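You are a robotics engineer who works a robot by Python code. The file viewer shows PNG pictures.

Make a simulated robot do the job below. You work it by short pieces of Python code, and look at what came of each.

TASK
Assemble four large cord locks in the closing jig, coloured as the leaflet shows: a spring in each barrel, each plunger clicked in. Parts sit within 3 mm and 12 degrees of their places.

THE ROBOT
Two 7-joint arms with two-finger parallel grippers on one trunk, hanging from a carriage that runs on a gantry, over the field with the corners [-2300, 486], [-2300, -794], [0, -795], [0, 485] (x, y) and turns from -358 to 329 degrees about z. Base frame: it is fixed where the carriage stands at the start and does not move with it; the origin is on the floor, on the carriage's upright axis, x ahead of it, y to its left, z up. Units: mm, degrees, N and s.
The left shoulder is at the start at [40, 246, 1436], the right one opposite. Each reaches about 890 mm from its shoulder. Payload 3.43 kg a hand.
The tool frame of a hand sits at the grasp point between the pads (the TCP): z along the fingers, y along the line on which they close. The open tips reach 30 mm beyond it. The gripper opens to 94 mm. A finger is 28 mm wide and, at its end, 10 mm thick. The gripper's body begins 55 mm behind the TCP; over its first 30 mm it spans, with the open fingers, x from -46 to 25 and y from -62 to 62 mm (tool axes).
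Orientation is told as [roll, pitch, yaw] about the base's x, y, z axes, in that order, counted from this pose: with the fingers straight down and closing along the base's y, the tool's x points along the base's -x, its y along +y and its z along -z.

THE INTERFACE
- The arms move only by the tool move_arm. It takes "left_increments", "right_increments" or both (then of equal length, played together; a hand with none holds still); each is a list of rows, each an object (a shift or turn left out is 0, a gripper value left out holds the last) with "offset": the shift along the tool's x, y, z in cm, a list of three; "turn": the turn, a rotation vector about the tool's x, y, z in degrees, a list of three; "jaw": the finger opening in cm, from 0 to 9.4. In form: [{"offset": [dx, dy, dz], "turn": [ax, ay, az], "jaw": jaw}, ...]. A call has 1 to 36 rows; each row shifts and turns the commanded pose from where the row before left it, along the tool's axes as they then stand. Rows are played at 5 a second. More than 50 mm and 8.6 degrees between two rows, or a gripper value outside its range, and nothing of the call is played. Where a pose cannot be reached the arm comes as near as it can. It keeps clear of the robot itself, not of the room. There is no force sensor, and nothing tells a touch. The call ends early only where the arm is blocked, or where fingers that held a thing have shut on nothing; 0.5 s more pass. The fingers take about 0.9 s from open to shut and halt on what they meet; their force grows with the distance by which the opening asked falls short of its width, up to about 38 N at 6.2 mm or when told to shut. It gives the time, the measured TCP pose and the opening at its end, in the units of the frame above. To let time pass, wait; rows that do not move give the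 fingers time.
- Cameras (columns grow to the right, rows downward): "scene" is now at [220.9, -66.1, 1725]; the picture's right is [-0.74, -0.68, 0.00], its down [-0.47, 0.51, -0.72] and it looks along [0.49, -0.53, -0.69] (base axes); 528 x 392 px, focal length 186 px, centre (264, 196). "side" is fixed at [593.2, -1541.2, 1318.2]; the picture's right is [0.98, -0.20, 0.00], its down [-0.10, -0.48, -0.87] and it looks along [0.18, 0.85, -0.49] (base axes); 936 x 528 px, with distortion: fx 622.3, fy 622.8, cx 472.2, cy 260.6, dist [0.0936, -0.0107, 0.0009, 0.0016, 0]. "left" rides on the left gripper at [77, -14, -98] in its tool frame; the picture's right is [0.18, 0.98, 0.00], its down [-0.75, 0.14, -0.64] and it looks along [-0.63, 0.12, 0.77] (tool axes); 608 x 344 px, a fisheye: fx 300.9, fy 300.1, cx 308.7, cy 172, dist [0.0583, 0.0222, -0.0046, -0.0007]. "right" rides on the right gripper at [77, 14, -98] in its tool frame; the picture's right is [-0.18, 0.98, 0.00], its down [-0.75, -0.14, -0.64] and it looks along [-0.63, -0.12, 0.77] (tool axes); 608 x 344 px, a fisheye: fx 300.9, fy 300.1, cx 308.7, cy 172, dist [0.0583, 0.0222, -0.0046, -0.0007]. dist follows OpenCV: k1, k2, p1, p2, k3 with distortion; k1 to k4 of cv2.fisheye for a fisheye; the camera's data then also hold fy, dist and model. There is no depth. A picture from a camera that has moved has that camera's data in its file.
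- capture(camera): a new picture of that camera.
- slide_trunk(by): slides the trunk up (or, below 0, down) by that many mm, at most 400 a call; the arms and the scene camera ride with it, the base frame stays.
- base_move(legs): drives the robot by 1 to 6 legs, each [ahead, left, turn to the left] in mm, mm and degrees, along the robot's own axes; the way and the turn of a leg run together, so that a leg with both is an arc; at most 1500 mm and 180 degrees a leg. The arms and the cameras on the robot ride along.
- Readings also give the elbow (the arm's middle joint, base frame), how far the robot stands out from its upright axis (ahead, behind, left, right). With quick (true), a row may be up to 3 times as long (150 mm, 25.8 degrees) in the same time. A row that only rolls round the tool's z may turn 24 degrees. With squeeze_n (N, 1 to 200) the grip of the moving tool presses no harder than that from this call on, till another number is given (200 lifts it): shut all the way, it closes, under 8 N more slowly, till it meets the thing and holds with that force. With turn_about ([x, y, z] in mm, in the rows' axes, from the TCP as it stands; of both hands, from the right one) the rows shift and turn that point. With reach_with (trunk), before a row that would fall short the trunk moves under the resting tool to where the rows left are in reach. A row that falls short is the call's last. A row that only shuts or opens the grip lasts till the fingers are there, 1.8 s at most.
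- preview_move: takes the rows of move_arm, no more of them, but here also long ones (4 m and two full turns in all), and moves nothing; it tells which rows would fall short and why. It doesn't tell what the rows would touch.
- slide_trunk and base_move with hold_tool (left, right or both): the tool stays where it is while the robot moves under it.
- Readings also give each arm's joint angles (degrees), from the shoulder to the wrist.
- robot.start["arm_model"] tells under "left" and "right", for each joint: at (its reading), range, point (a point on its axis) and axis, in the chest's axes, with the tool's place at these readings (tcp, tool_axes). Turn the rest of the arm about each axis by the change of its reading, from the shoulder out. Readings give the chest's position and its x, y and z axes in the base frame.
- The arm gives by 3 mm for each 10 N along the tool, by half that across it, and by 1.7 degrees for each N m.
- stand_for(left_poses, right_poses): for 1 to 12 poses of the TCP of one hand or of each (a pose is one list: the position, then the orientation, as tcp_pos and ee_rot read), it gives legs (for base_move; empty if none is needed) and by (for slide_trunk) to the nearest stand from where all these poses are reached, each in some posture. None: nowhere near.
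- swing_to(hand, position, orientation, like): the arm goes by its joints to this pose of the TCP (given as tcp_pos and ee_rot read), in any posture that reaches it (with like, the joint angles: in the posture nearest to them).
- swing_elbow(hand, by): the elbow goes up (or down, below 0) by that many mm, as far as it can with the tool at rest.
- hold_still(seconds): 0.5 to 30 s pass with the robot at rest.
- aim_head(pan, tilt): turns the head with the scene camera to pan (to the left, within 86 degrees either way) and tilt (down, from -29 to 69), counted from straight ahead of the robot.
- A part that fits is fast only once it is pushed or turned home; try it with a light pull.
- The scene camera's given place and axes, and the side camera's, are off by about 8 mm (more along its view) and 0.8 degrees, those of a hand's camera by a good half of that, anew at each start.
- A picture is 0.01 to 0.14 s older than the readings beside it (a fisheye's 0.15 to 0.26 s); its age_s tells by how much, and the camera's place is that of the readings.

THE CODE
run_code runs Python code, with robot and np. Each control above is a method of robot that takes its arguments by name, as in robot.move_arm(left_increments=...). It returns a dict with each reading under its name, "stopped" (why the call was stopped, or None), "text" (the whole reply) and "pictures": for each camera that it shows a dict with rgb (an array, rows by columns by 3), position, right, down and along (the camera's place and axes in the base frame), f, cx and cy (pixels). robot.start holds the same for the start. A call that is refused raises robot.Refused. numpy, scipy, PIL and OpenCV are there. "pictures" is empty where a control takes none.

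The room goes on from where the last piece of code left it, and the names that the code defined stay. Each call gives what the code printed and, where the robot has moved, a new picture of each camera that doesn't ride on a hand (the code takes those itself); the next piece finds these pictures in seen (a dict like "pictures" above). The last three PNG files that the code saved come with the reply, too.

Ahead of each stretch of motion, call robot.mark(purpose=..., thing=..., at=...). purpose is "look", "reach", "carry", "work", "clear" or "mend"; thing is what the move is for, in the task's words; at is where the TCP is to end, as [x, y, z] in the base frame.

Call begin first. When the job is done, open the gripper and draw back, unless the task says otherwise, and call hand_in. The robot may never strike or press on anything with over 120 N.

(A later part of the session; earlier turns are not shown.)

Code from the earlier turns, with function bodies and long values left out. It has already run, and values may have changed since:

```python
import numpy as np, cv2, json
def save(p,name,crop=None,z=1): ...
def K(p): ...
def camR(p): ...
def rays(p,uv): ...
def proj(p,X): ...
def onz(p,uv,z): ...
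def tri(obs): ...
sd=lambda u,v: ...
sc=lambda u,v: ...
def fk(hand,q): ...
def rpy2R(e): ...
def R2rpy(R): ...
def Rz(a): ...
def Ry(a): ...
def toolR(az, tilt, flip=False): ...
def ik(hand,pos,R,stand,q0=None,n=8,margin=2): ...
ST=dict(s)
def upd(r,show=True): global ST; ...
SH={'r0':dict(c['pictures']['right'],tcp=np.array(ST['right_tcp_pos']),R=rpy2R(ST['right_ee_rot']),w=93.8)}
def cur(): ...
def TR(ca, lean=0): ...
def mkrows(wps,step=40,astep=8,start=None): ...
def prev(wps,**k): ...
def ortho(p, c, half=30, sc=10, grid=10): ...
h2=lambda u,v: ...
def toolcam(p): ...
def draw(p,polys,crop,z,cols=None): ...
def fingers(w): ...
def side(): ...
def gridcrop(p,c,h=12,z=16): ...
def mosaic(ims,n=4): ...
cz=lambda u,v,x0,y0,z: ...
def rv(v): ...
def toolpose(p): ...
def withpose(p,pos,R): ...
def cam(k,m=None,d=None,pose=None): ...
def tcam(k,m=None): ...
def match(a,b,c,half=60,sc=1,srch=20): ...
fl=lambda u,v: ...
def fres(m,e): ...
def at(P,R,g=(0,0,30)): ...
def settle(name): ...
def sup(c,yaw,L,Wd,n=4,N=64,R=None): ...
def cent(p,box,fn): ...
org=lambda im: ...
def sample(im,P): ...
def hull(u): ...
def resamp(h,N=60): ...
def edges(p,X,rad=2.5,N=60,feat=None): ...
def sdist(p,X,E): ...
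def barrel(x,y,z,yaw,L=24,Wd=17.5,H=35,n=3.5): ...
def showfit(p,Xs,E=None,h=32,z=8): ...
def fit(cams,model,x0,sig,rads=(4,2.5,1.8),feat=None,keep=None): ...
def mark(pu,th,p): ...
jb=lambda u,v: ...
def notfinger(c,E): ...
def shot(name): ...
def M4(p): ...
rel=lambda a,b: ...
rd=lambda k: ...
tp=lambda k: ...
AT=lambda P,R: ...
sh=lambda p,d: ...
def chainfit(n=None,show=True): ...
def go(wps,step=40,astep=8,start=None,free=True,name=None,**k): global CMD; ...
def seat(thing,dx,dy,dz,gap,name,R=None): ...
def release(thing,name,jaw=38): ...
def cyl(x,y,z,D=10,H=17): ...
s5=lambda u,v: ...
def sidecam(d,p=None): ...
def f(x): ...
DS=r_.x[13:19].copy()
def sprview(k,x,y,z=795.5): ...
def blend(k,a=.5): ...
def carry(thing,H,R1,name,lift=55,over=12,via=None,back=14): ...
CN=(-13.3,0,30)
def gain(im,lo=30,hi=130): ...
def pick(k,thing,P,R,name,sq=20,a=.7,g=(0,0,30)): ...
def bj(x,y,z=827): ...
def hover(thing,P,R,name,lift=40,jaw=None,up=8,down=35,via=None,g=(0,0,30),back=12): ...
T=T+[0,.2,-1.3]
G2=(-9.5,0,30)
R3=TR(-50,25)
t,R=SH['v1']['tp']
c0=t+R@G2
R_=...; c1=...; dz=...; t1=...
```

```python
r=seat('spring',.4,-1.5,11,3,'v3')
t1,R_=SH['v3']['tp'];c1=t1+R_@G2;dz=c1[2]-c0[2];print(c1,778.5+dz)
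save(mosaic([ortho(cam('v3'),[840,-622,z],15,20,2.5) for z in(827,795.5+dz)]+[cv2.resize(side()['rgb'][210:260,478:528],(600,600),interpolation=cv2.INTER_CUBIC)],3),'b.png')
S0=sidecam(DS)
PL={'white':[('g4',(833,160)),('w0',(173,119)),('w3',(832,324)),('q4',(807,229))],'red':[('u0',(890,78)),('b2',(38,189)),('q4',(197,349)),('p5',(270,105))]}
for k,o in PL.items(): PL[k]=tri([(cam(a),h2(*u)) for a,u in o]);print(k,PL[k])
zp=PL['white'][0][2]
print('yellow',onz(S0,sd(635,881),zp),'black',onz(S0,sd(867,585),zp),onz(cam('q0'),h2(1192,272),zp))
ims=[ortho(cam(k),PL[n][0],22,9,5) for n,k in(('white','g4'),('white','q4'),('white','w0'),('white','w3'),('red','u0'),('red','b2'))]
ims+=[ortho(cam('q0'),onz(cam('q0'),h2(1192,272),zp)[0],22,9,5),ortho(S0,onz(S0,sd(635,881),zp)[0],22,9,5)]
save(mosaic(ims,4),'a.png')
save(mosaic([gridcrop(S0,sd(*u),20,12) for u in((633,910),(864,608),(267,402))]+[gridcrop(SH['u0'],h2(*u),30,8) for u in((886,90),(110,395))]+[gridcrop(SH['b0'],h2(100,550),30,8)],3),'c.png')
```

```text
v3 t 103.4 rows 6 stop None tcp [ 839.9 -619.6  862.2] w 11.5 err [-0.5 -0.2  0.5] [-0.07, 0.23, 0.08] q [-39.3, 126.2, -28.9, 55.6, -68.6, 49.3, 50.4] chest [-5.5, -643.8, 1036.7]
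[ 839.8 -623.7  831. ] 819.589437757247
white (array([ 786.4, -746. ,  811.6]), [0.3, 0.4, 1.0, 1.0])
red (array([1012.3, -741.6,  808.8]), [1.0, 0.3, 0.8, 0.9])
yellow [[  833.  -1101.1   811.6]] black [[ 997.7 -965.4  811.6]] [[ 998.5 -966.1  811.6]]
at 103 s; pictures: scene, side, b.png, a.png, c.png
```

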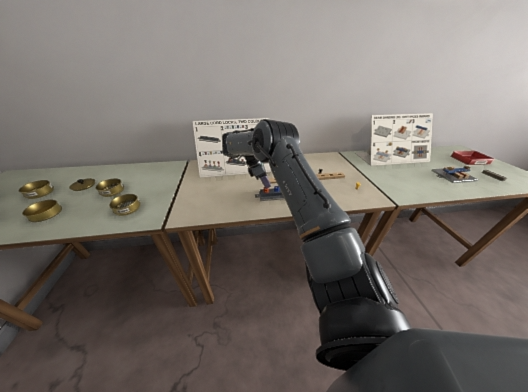

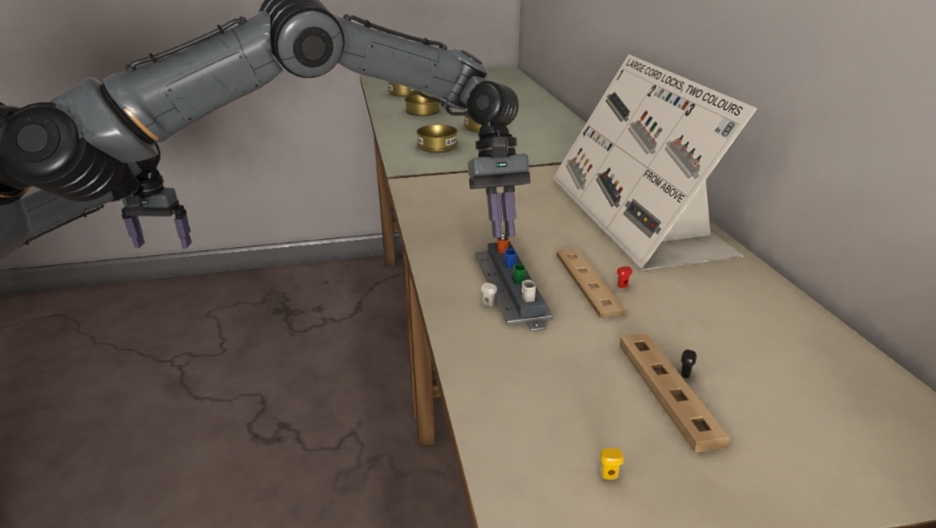

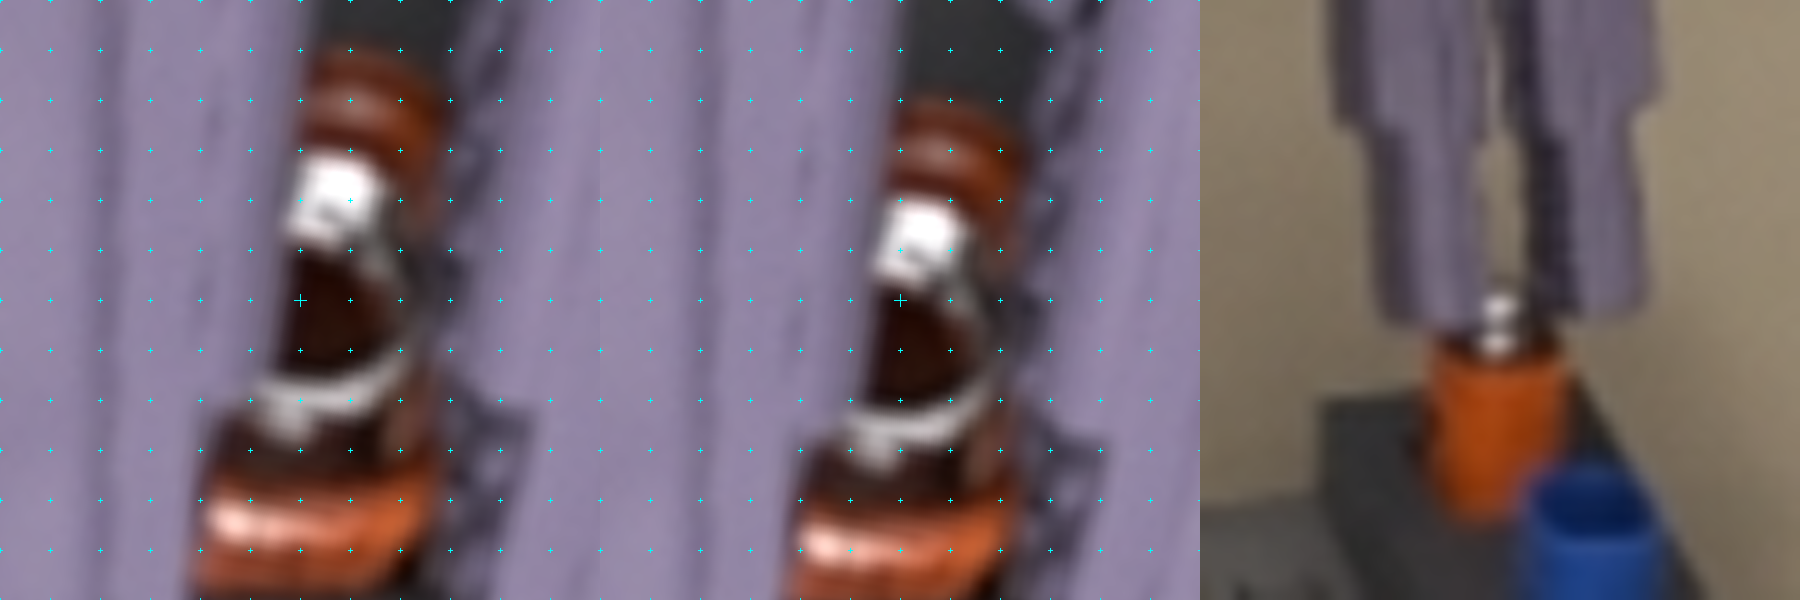

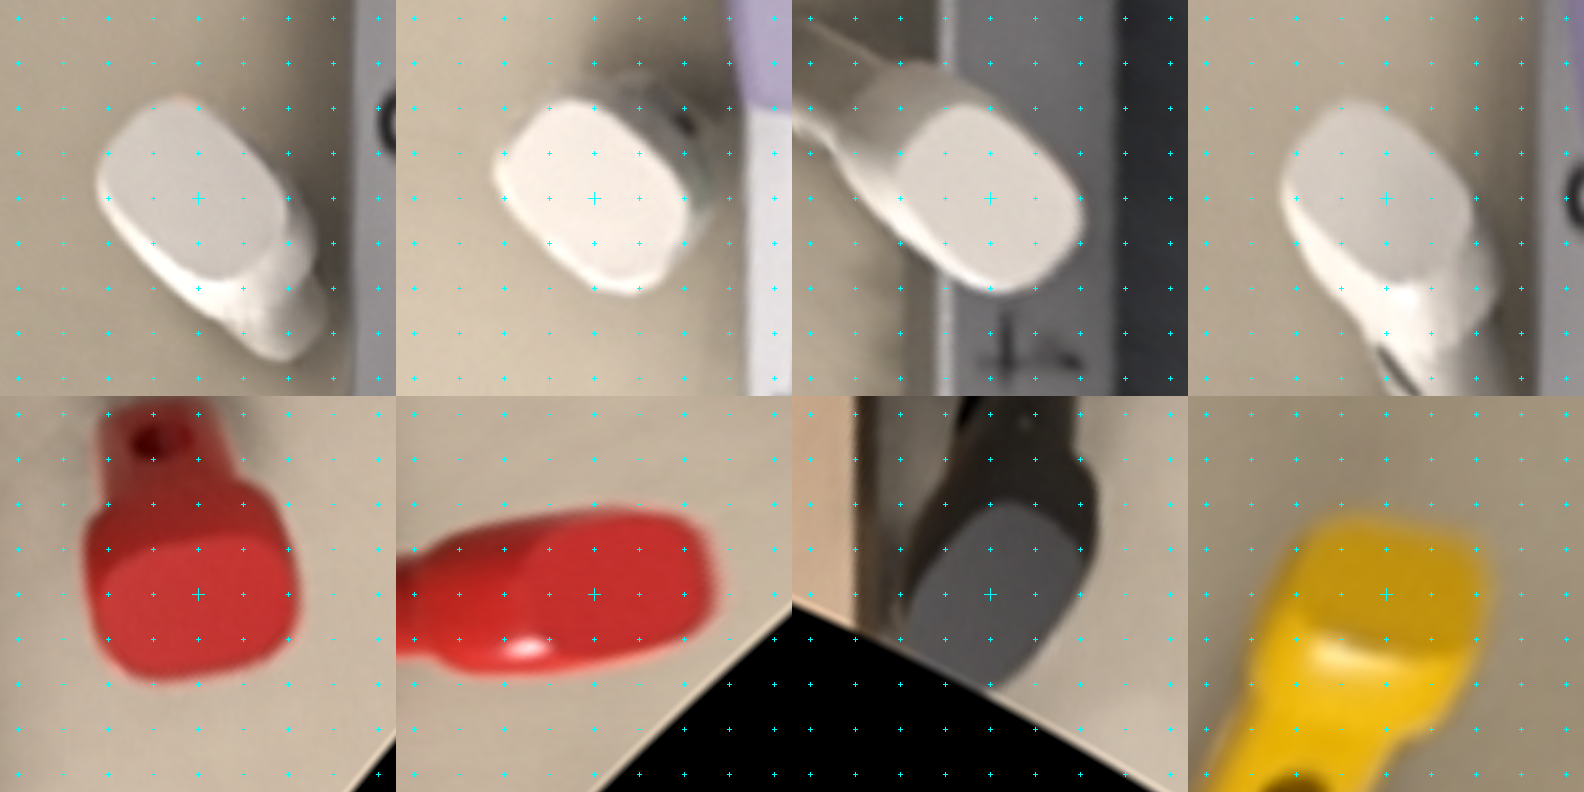

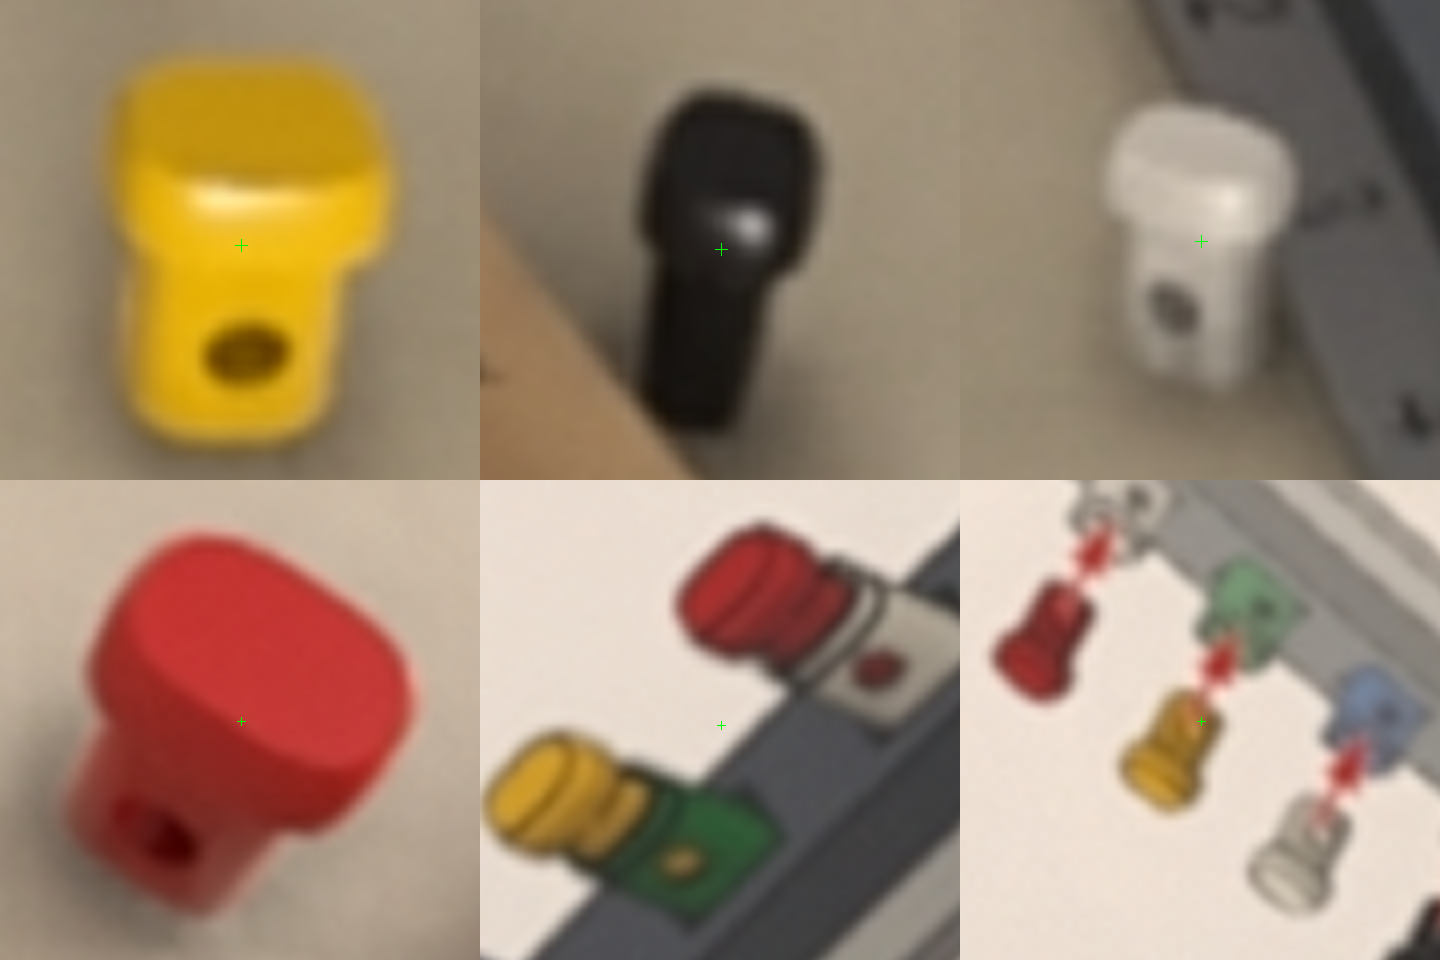

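```python
T,R=CMD;T=T+[0,.4,-.8];mark('clear','spring',T)
go([(T,R),(T,R,32)],start=CMD,name='v4')
save(mosaic([ortho(cam('v4'),[840,-622,827],15,20,2.5),gain(ortho(cam('v4'),[840,-622,810],15,20,2.5),10,150)],2),'c.png')
R3=TR(-47)
save(hover('white plunger',[786.3,-745.7,832],R3,'x0',lift=16,up=10,down=30,back=6),'a.png',z=2)
def head(x,y,z,yaw,L=23.5,Wd=17.5,H=10,n=3.2): return np.vstack([sup([x,y,z],yaw,L-1.6,Wd-1.6,n),sup([x,y,z-1.5],yaw,L,Wd,n),sup([x,y,z-H],yaw,L,Wd,n)])
def stem(x,y,z,yaw,L=18.5,Wd=12.5,n=3.2): return np.vstack([sup([x,y,z-10],yaw,L,Wd,n),sup([x,y,z-33],yaw,L,Wd,n)])
def plview(k,x,y,yaw,z=811.6):
    return mosaic([ortho(cam(k),[x,y,z],16,16,2.5),ortho(cam(k),[x,y,z-33],16,16,2.5),showfit(cam(k),[stem(x,y,z,yaw),head(x,y,z,yaw),sup([x,y,z],yaw,21.9,15.9,3.2)],None,43,6)[:512,:512]],3)
save(plview('x0',786.3,-745.7,-47),'b.png')
```

```text
v4 t 104.3 rows 2 stop None tcp [ 839.  -619.1  860.4] w 32.3 err [-1.4 -0.1 -0.5] [-0.06, 0.25, 0.12] q [-39.1, 126.2, -28.8, 55.8, -68.6, 49.1, 50.5] chest [-5.4, -643.8, 1036.7]
13 every row is in reach
x0 t 106.8 rows 12 stop None tcp [ 787.4 -744.2  862.7] w 32.3 err [1.1 1.5 0.7] [0.21, -0.07, -0.21] q [20.0, 131.5, -73.4, 83.3, -46.4, 43.3, 10.8] chest [-5.4, -643.9, 1036.9]
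[ 787.4 -744.1  832.7]
at 107 s; pictures: scene, side, c.png, a.png, b.png
```

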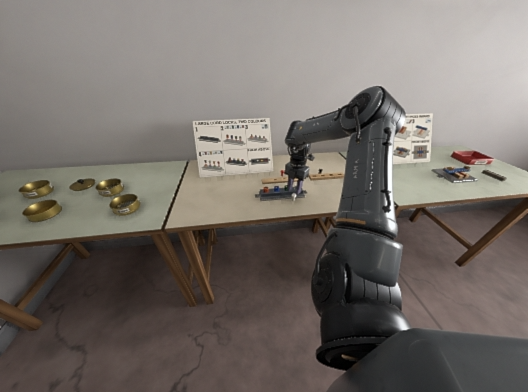

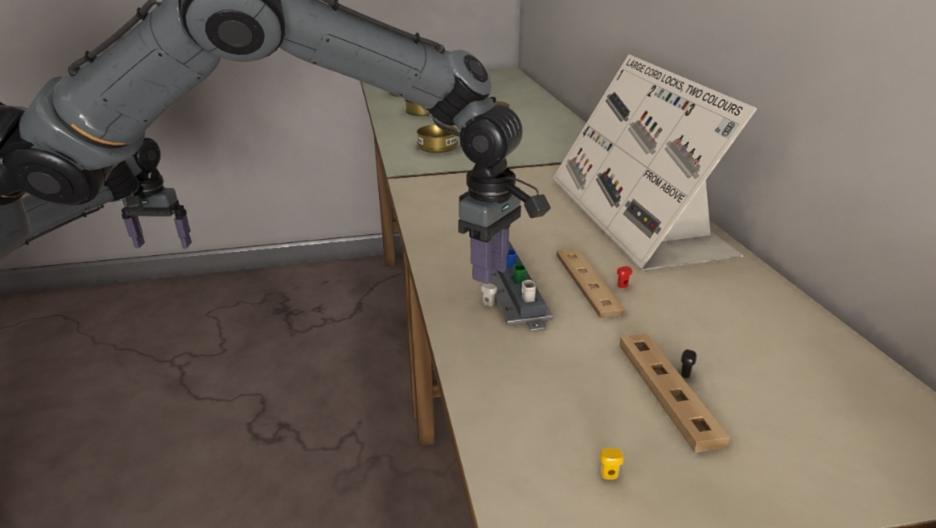

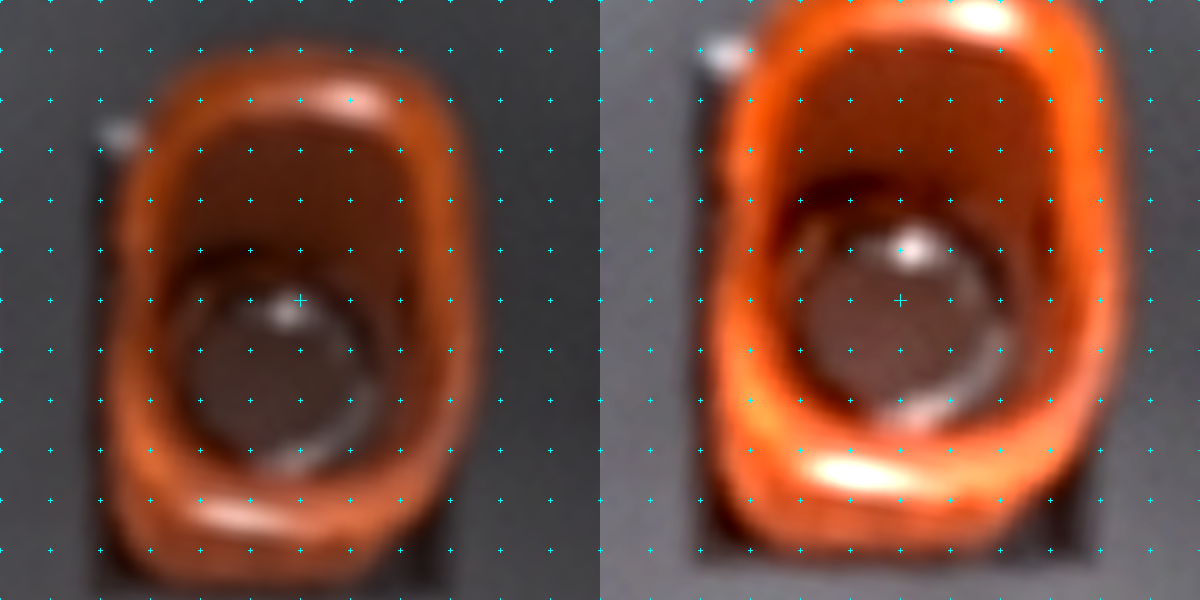

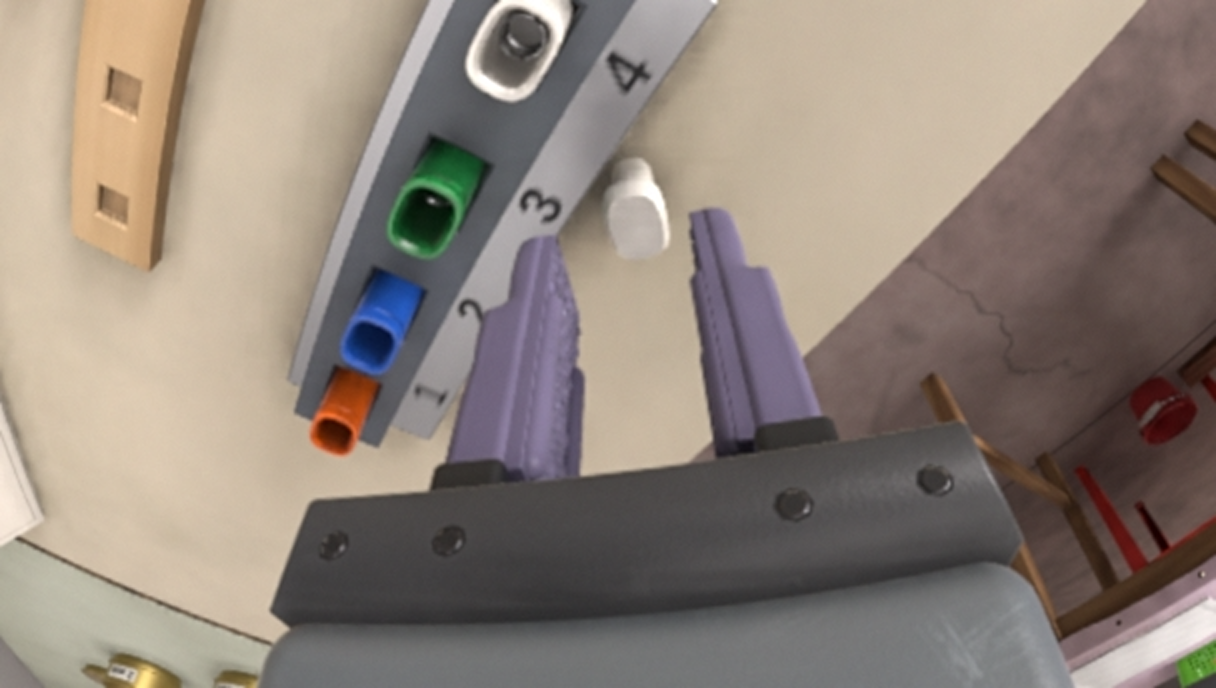

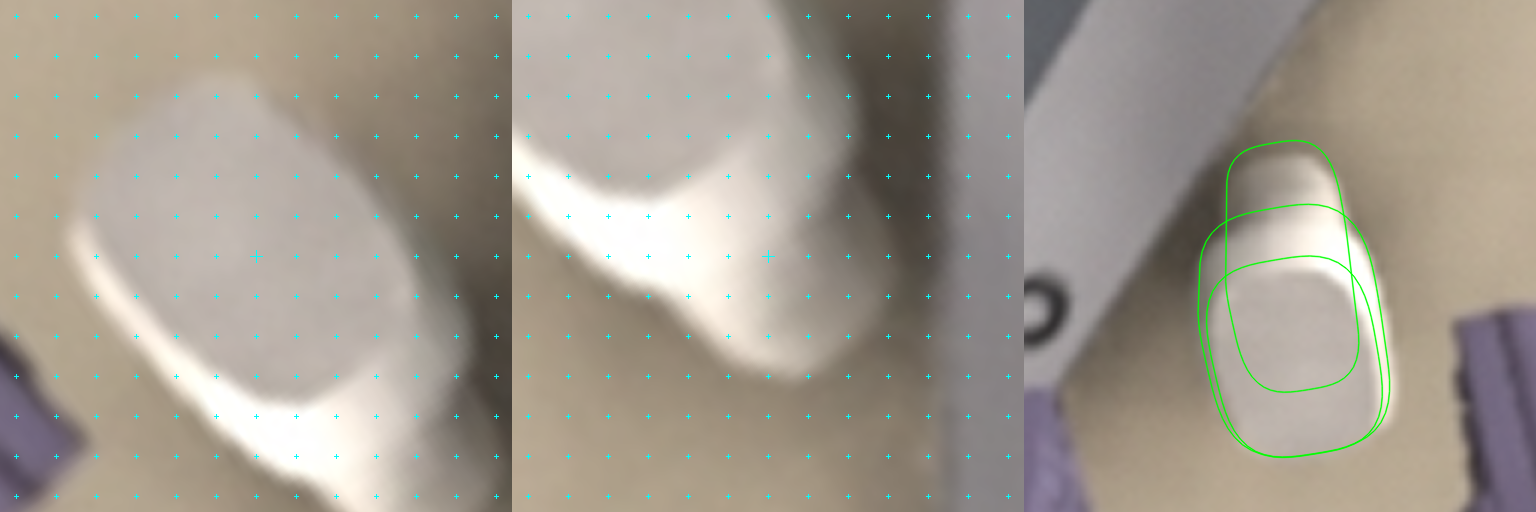

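```python
R3=TR(-47.5);G=pick('x0','white plunger',[785.5,-744.9,802],R3,'x1',sq=38)
t,R=SH['x1']['tp'];c0=t+R@[0,0,30];print(c0)
save(plview('x1',c0[0],c0[1],-47.5),'a.png')
if 15<ST['right_gripper_width']<19.5:
    R1=TR(-90)
    carry('white plunger',at([839.2,-673,855.5],R1),R1,'x2',lift=58,over=9)
    t1,R_=SH['x2']['tp'];c1=t1+R_@[0,0,30];dz=c1[2]-c0[2];print(c1,778.6+dz)
    save(mosaic([ortho(cam('x2'),[840,-675,z],15,20,2.5) for z in(827,778.6+dz,811.6+dz)],3),'b.png');save(side(),'c.png',(475,205,545,275),12)
```

```text
x1 t 108.4 rows 4 stop None tcp [ 784.9 -745.   832. ] w 16.8 err [-0.6 -0.1 -0. ] [0.27, 0.05, -0.14] q [22.1, 128.9, -75.6, 84.0, -45.1, 40.1, 12.2] chest [-5.5, -643.8, 1036.9]
[ 784.9 -744.9  802. ]
15 every row is in reach
x2 t 111.3 rows 14 stop None tcp [ 838.  -670.7  885.8] w 16.8 err [-1.2  2.3  0.3] [0.1, -0.09, -0.03] q [6.4, 121.5, -51.9, 63.9, -63.0, 46.8, 45.4] chest [-5.4, -643.7, 1036.9]
[ 838.  -670.7  855.8] 832.3889873860172
at 111 s; pictures: scene, side, a.png, b.png, c.png
```

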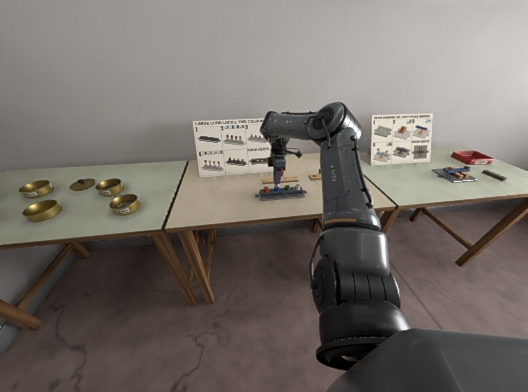

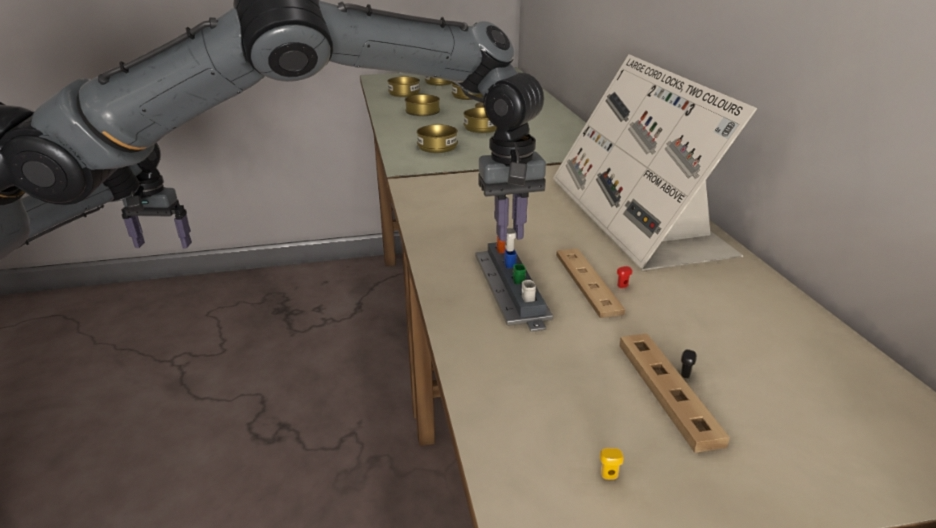

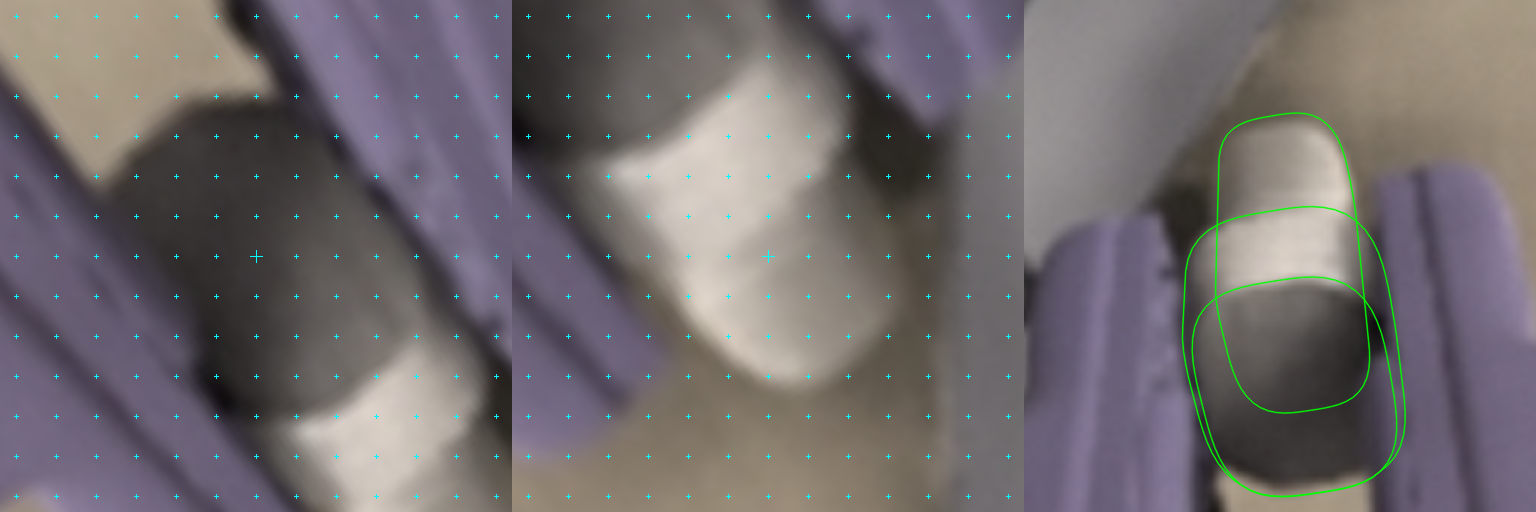

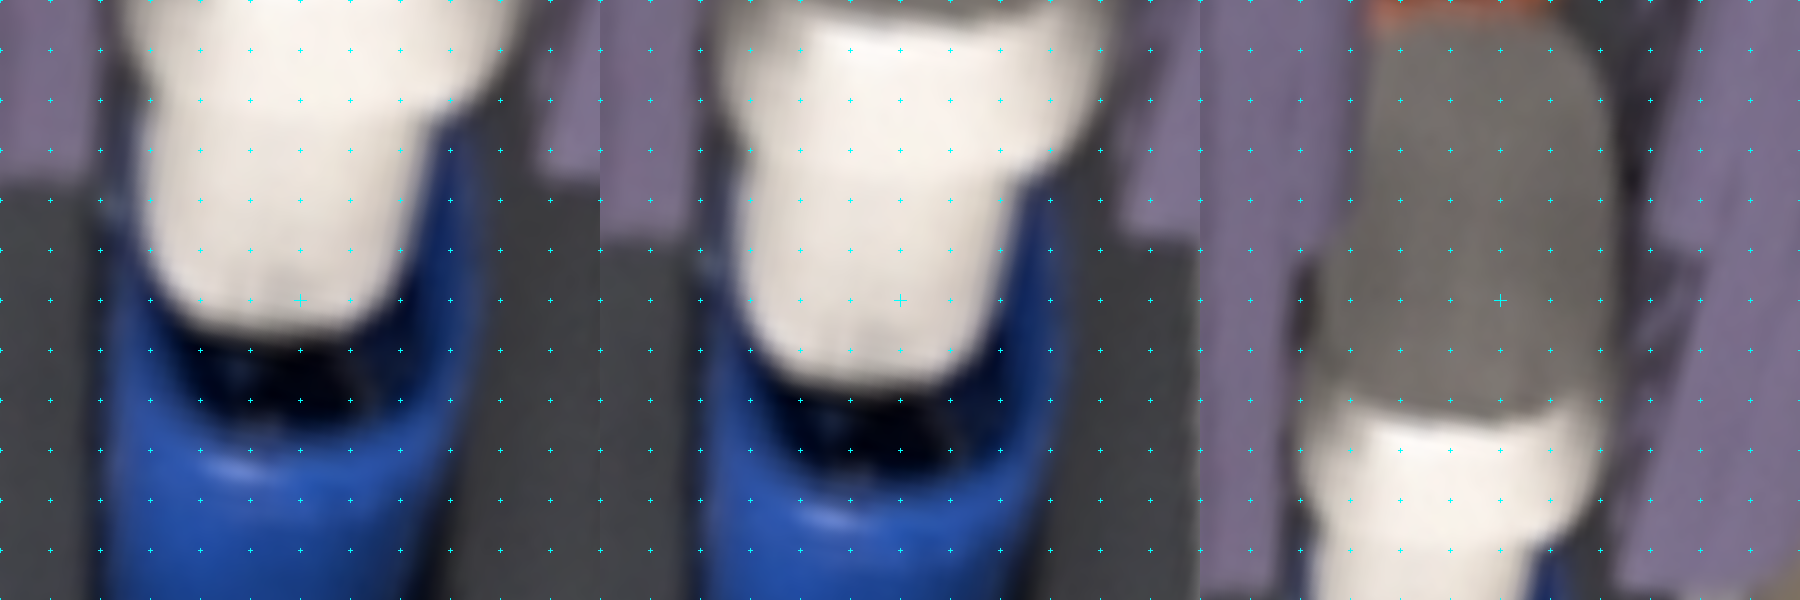

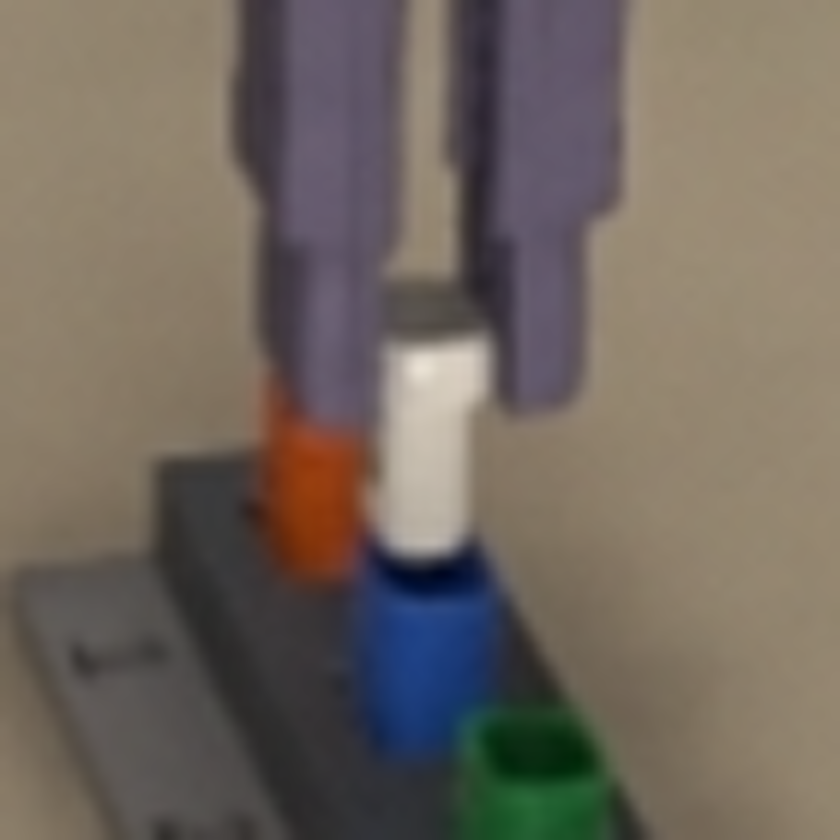

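```python
r=seat('white plunger',1.6,-1.1,23,5.4,'x3')
t1,R_=SH['x3']['tp'];c1=t1+R_@[0,0,30];dz=c1[2]-c0[2];print(c1,778.6+dz)
save(SH['x3'],'a.png',(250,60,380,200),6)
save(mosaic([ortho(cam('x3'),[840,-675,z],15,20,2.5) for z in(827,811.6+dz)],2),'b.png');save(side(),'c.png',(475,205,545,275),12)
```

```text
x3 t 113.3 rows 9 stop None tcp [ 840.9 -674.4  863.3] w 16.8 err [ 0.1 -0.3  0.8] [0.21, -0.09, -0.06] q [7.5, 119.2, -52.8, 63.6, -61.9, 44.9, 45.9] chest [-5.5, -643.6, 1037.0]
[ 841.  -674.3  833.3] 809.8652846575836
at 113 s; pictures: scene, side, a.png, b.png, c.png
```

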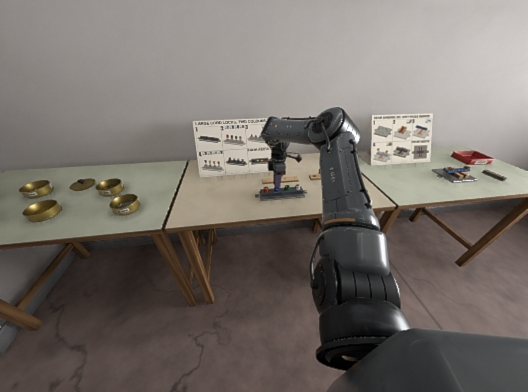

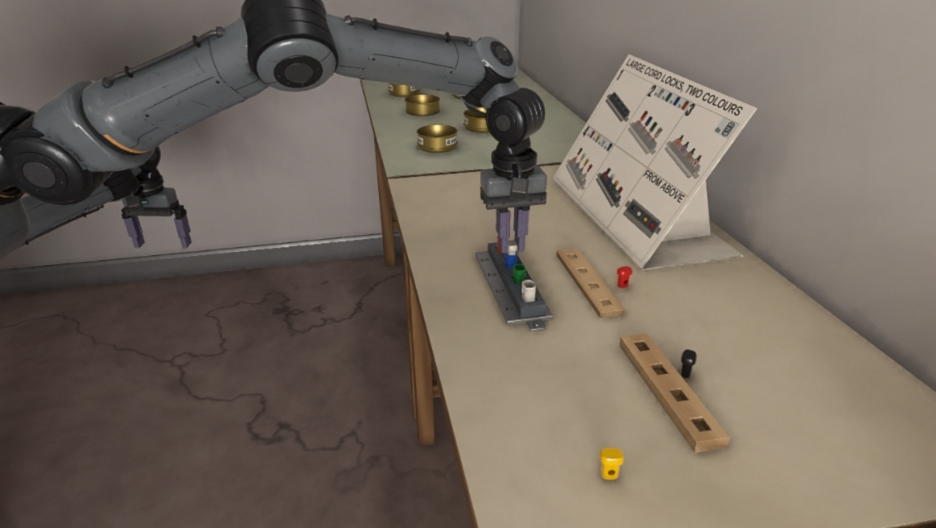

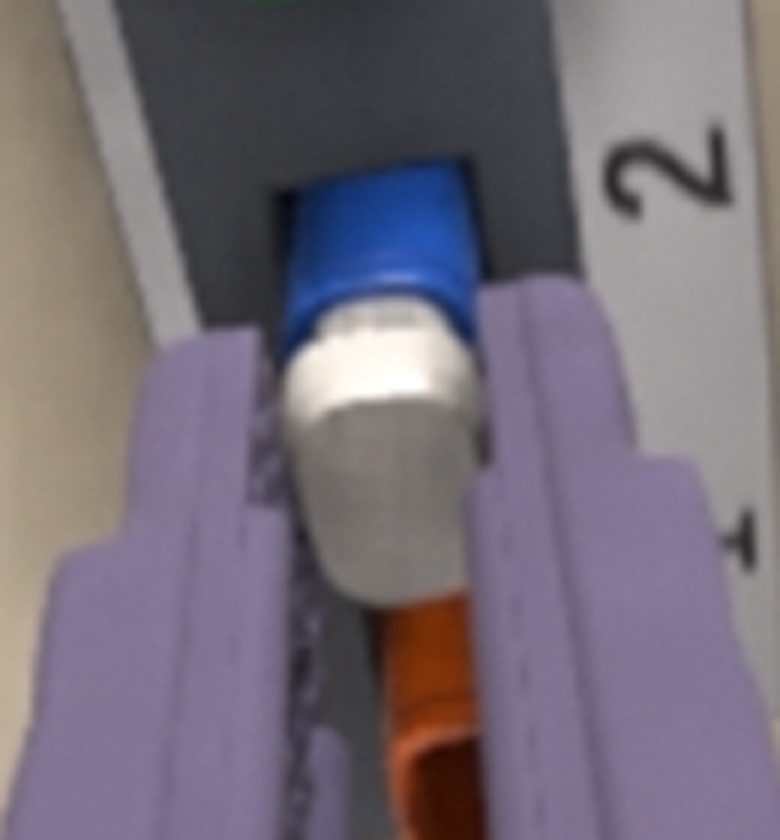

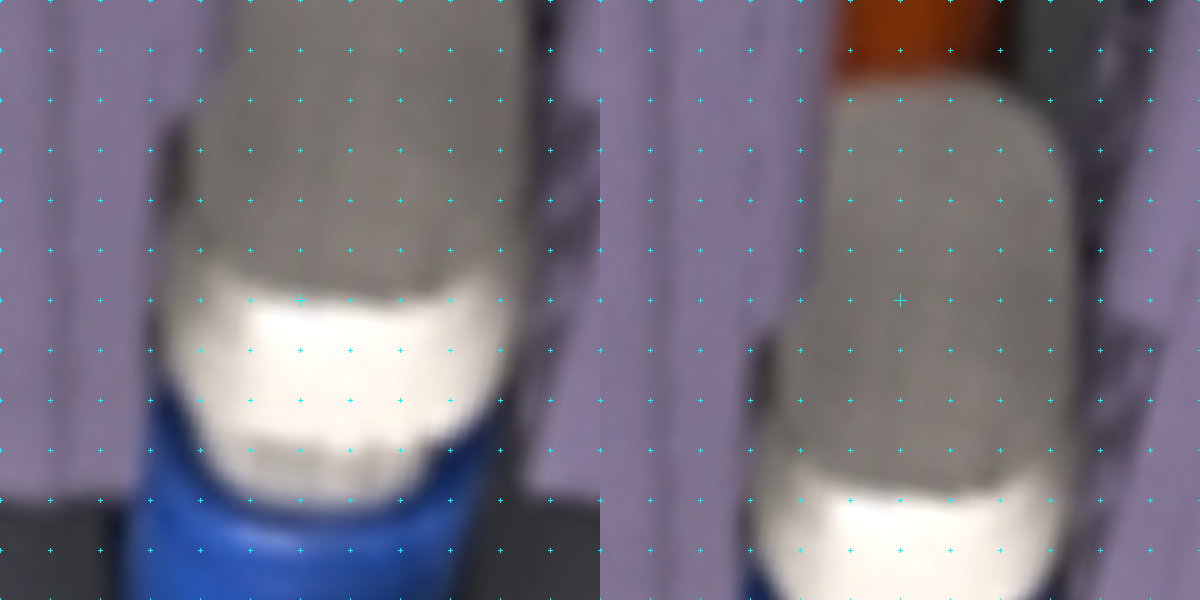

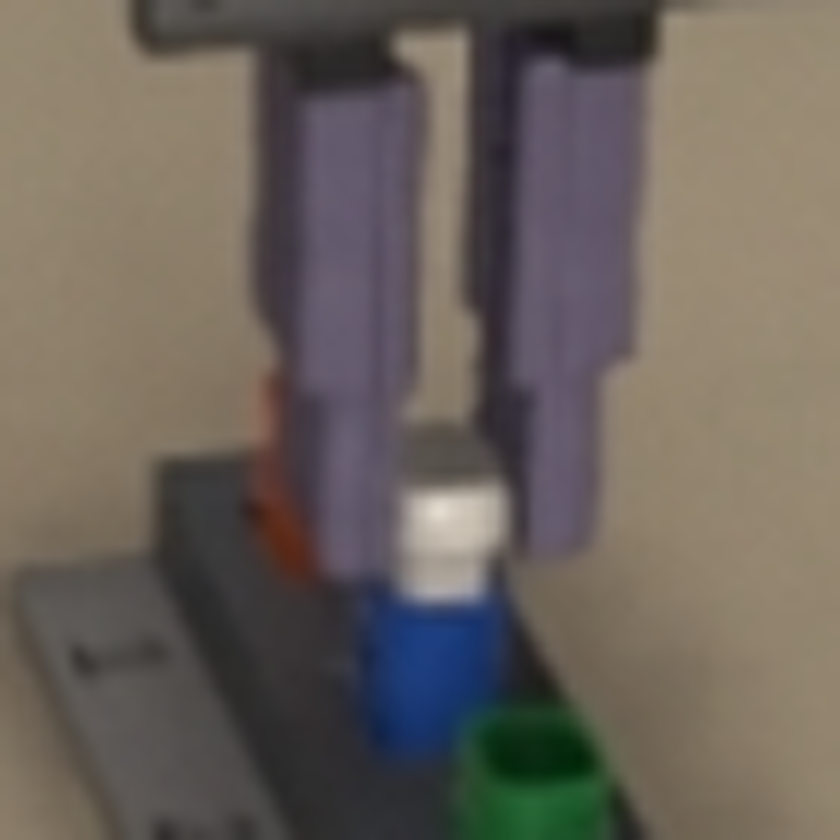

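```python
def press(thing,dz,name,d=(0,0)):
    T,R=CMD;T=T+[d[0],d[1],-dz];mark('work',thing,T);go([(T,R,None,3),(T,R),(T,R)],start=CMD,name=name,free=False)
SX={'x3':side()}
press('white plunger',10,'x4',(-.5,.3));SX['x4']=side()
def two(ks,crop,z): return np.hstack([cv2.resize(p['rgb'][crop[1]:crop[3],crop[0]:crop[2]],None,fx=z,fy=z,interpolation=cv2.INTER_CUBIC) for p in ks])
save(two([SH['x3'],SH['x4']],(270,70,370,190),7),'a.png');save(two([SX['x3'],SX['x4']],(485,220,535,275),14),'c.png')
```

```text
x4 t 114.5 rows 6 stop None tcp [ 841.4 -673.5  861.8] w 16.8 err [1.1 0.3 9.3] [0.31, -0.1, 0.02] q [8.4, 119.1, -53.2, 64.1, -61.8, 44.4, 46.1] chest [-3.5, -645.9, 1036.3]
at 115 s; pictures: scene, side, a.png, c.png
```

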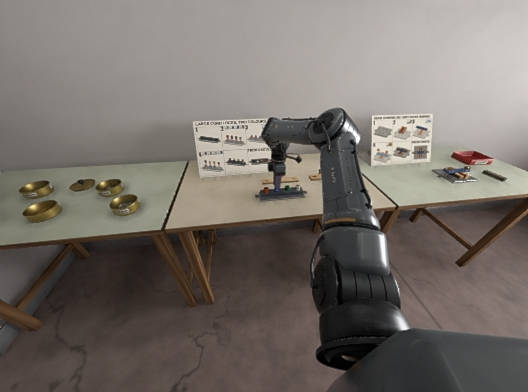

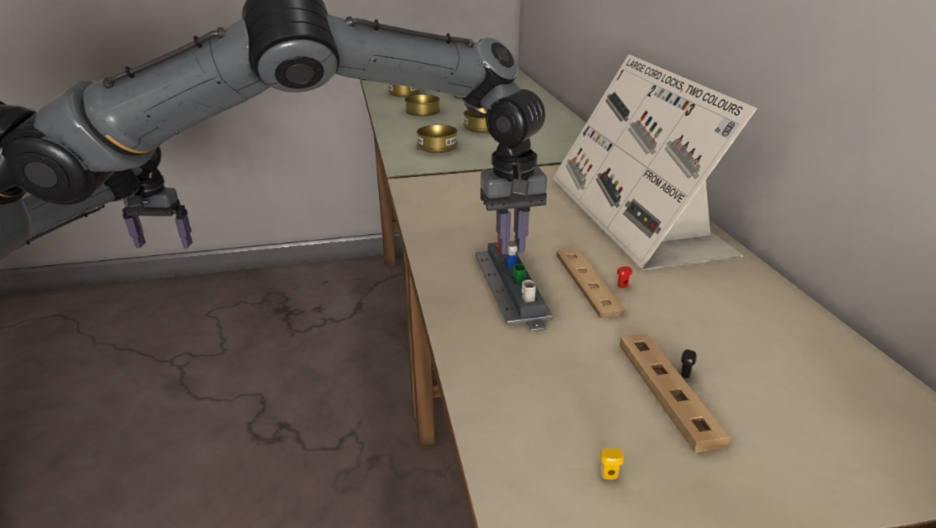

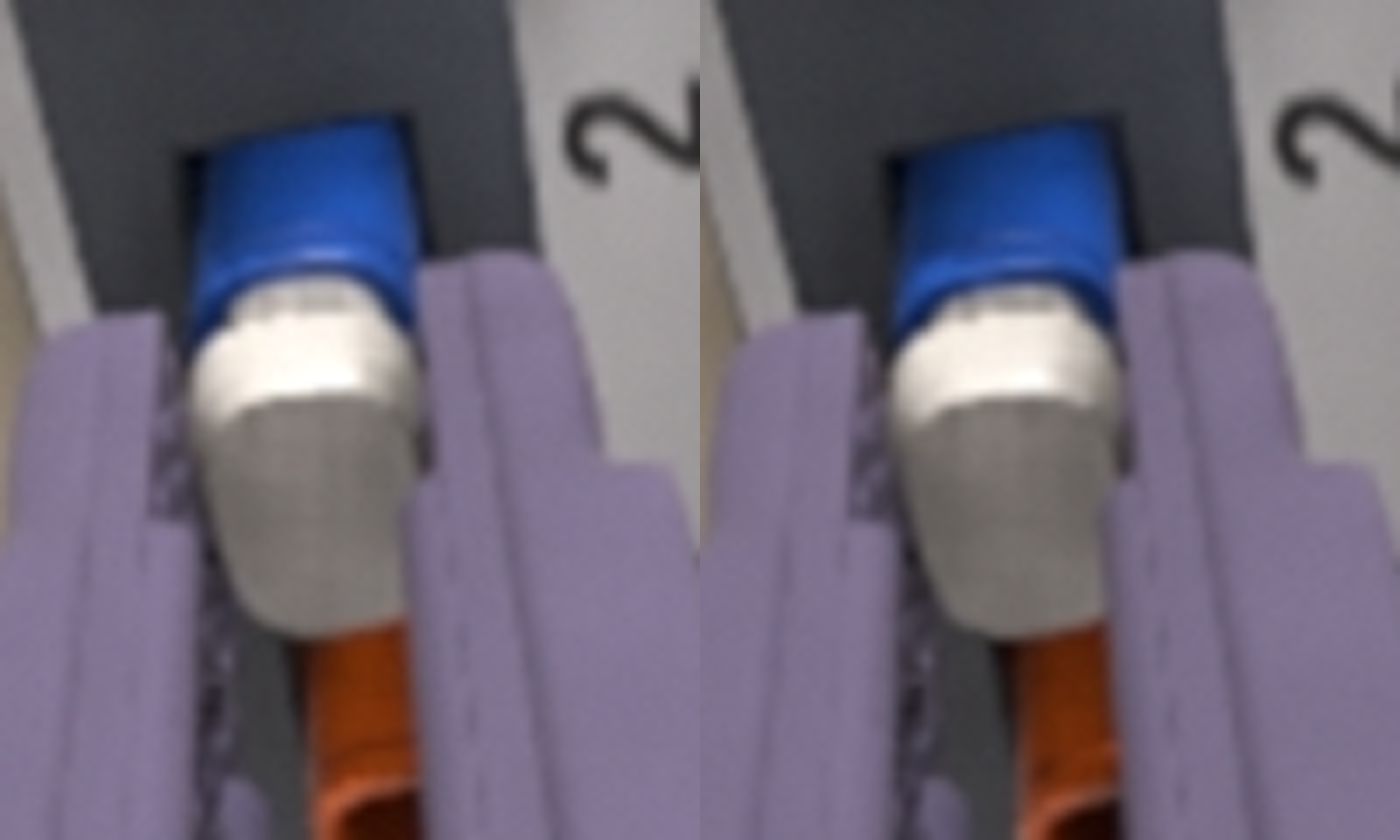

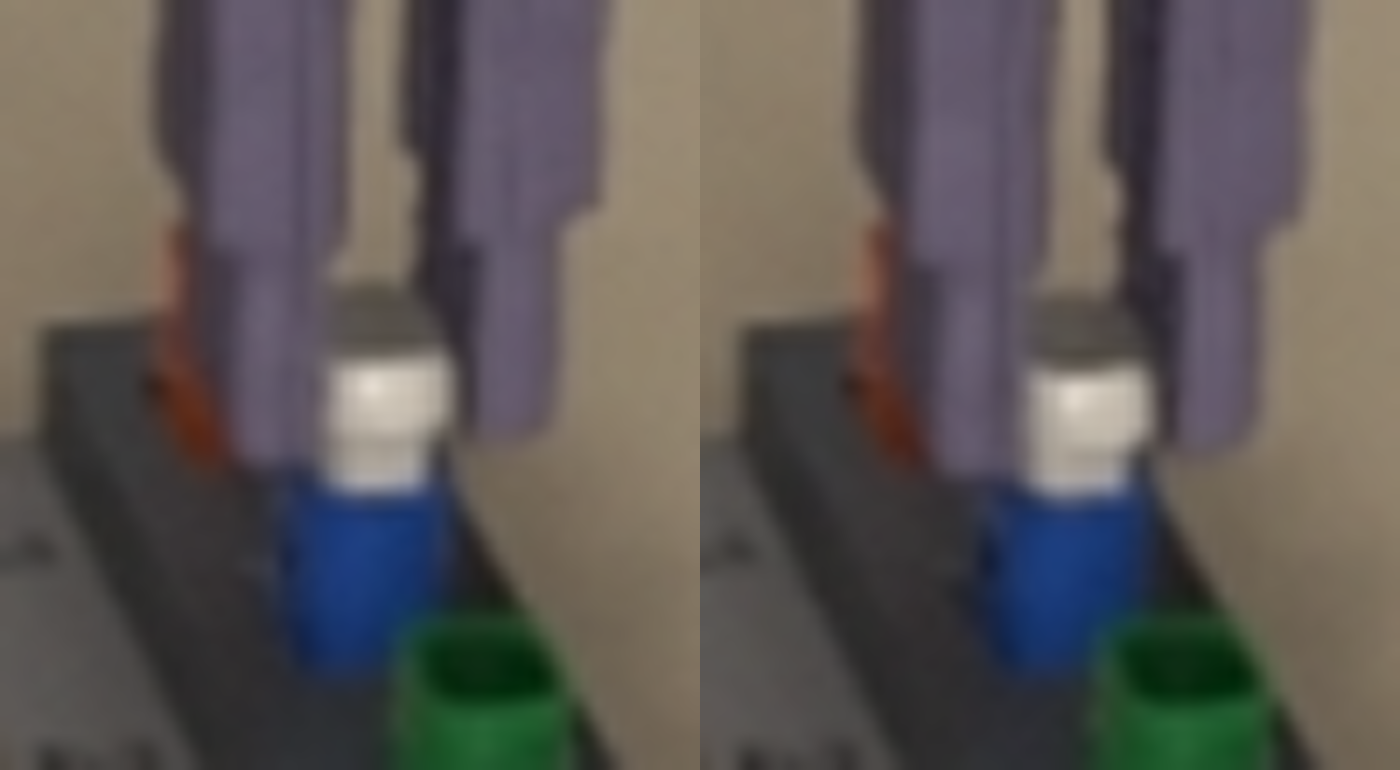

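```python
def pull(thing,dz,name,d=(0,0)):
    T,R=CMD;T=T+[d[0],d[1],dz];mark('work',thing,T);go([(T,R,None,5),(T,R),(T,R)],start=CMD,name=name,free=False);SX[name]=side()
pull('white plunger',13,'x5')
save(two([SH['x4'],SH['x5']],(270,70,370,190),7),'a.png');save(two([SX['x4'],SX['x5']],(485,220,535,275),14),'c.png')
```

```text
x5 t 115.6 rows 5 stop None tcp [ 839.2 -674.   865.7] w 16.8 err [-1.1 -0.2  0.2] [0.25, -0.39, 0.16] q [8.7, 119.5, -53.2, 64.5, -61.9, 44.2, 46.1] chest [-4.2, -644.5, 1036.3]
at 116 s; pictures: scene, side, a.png, c.png
```

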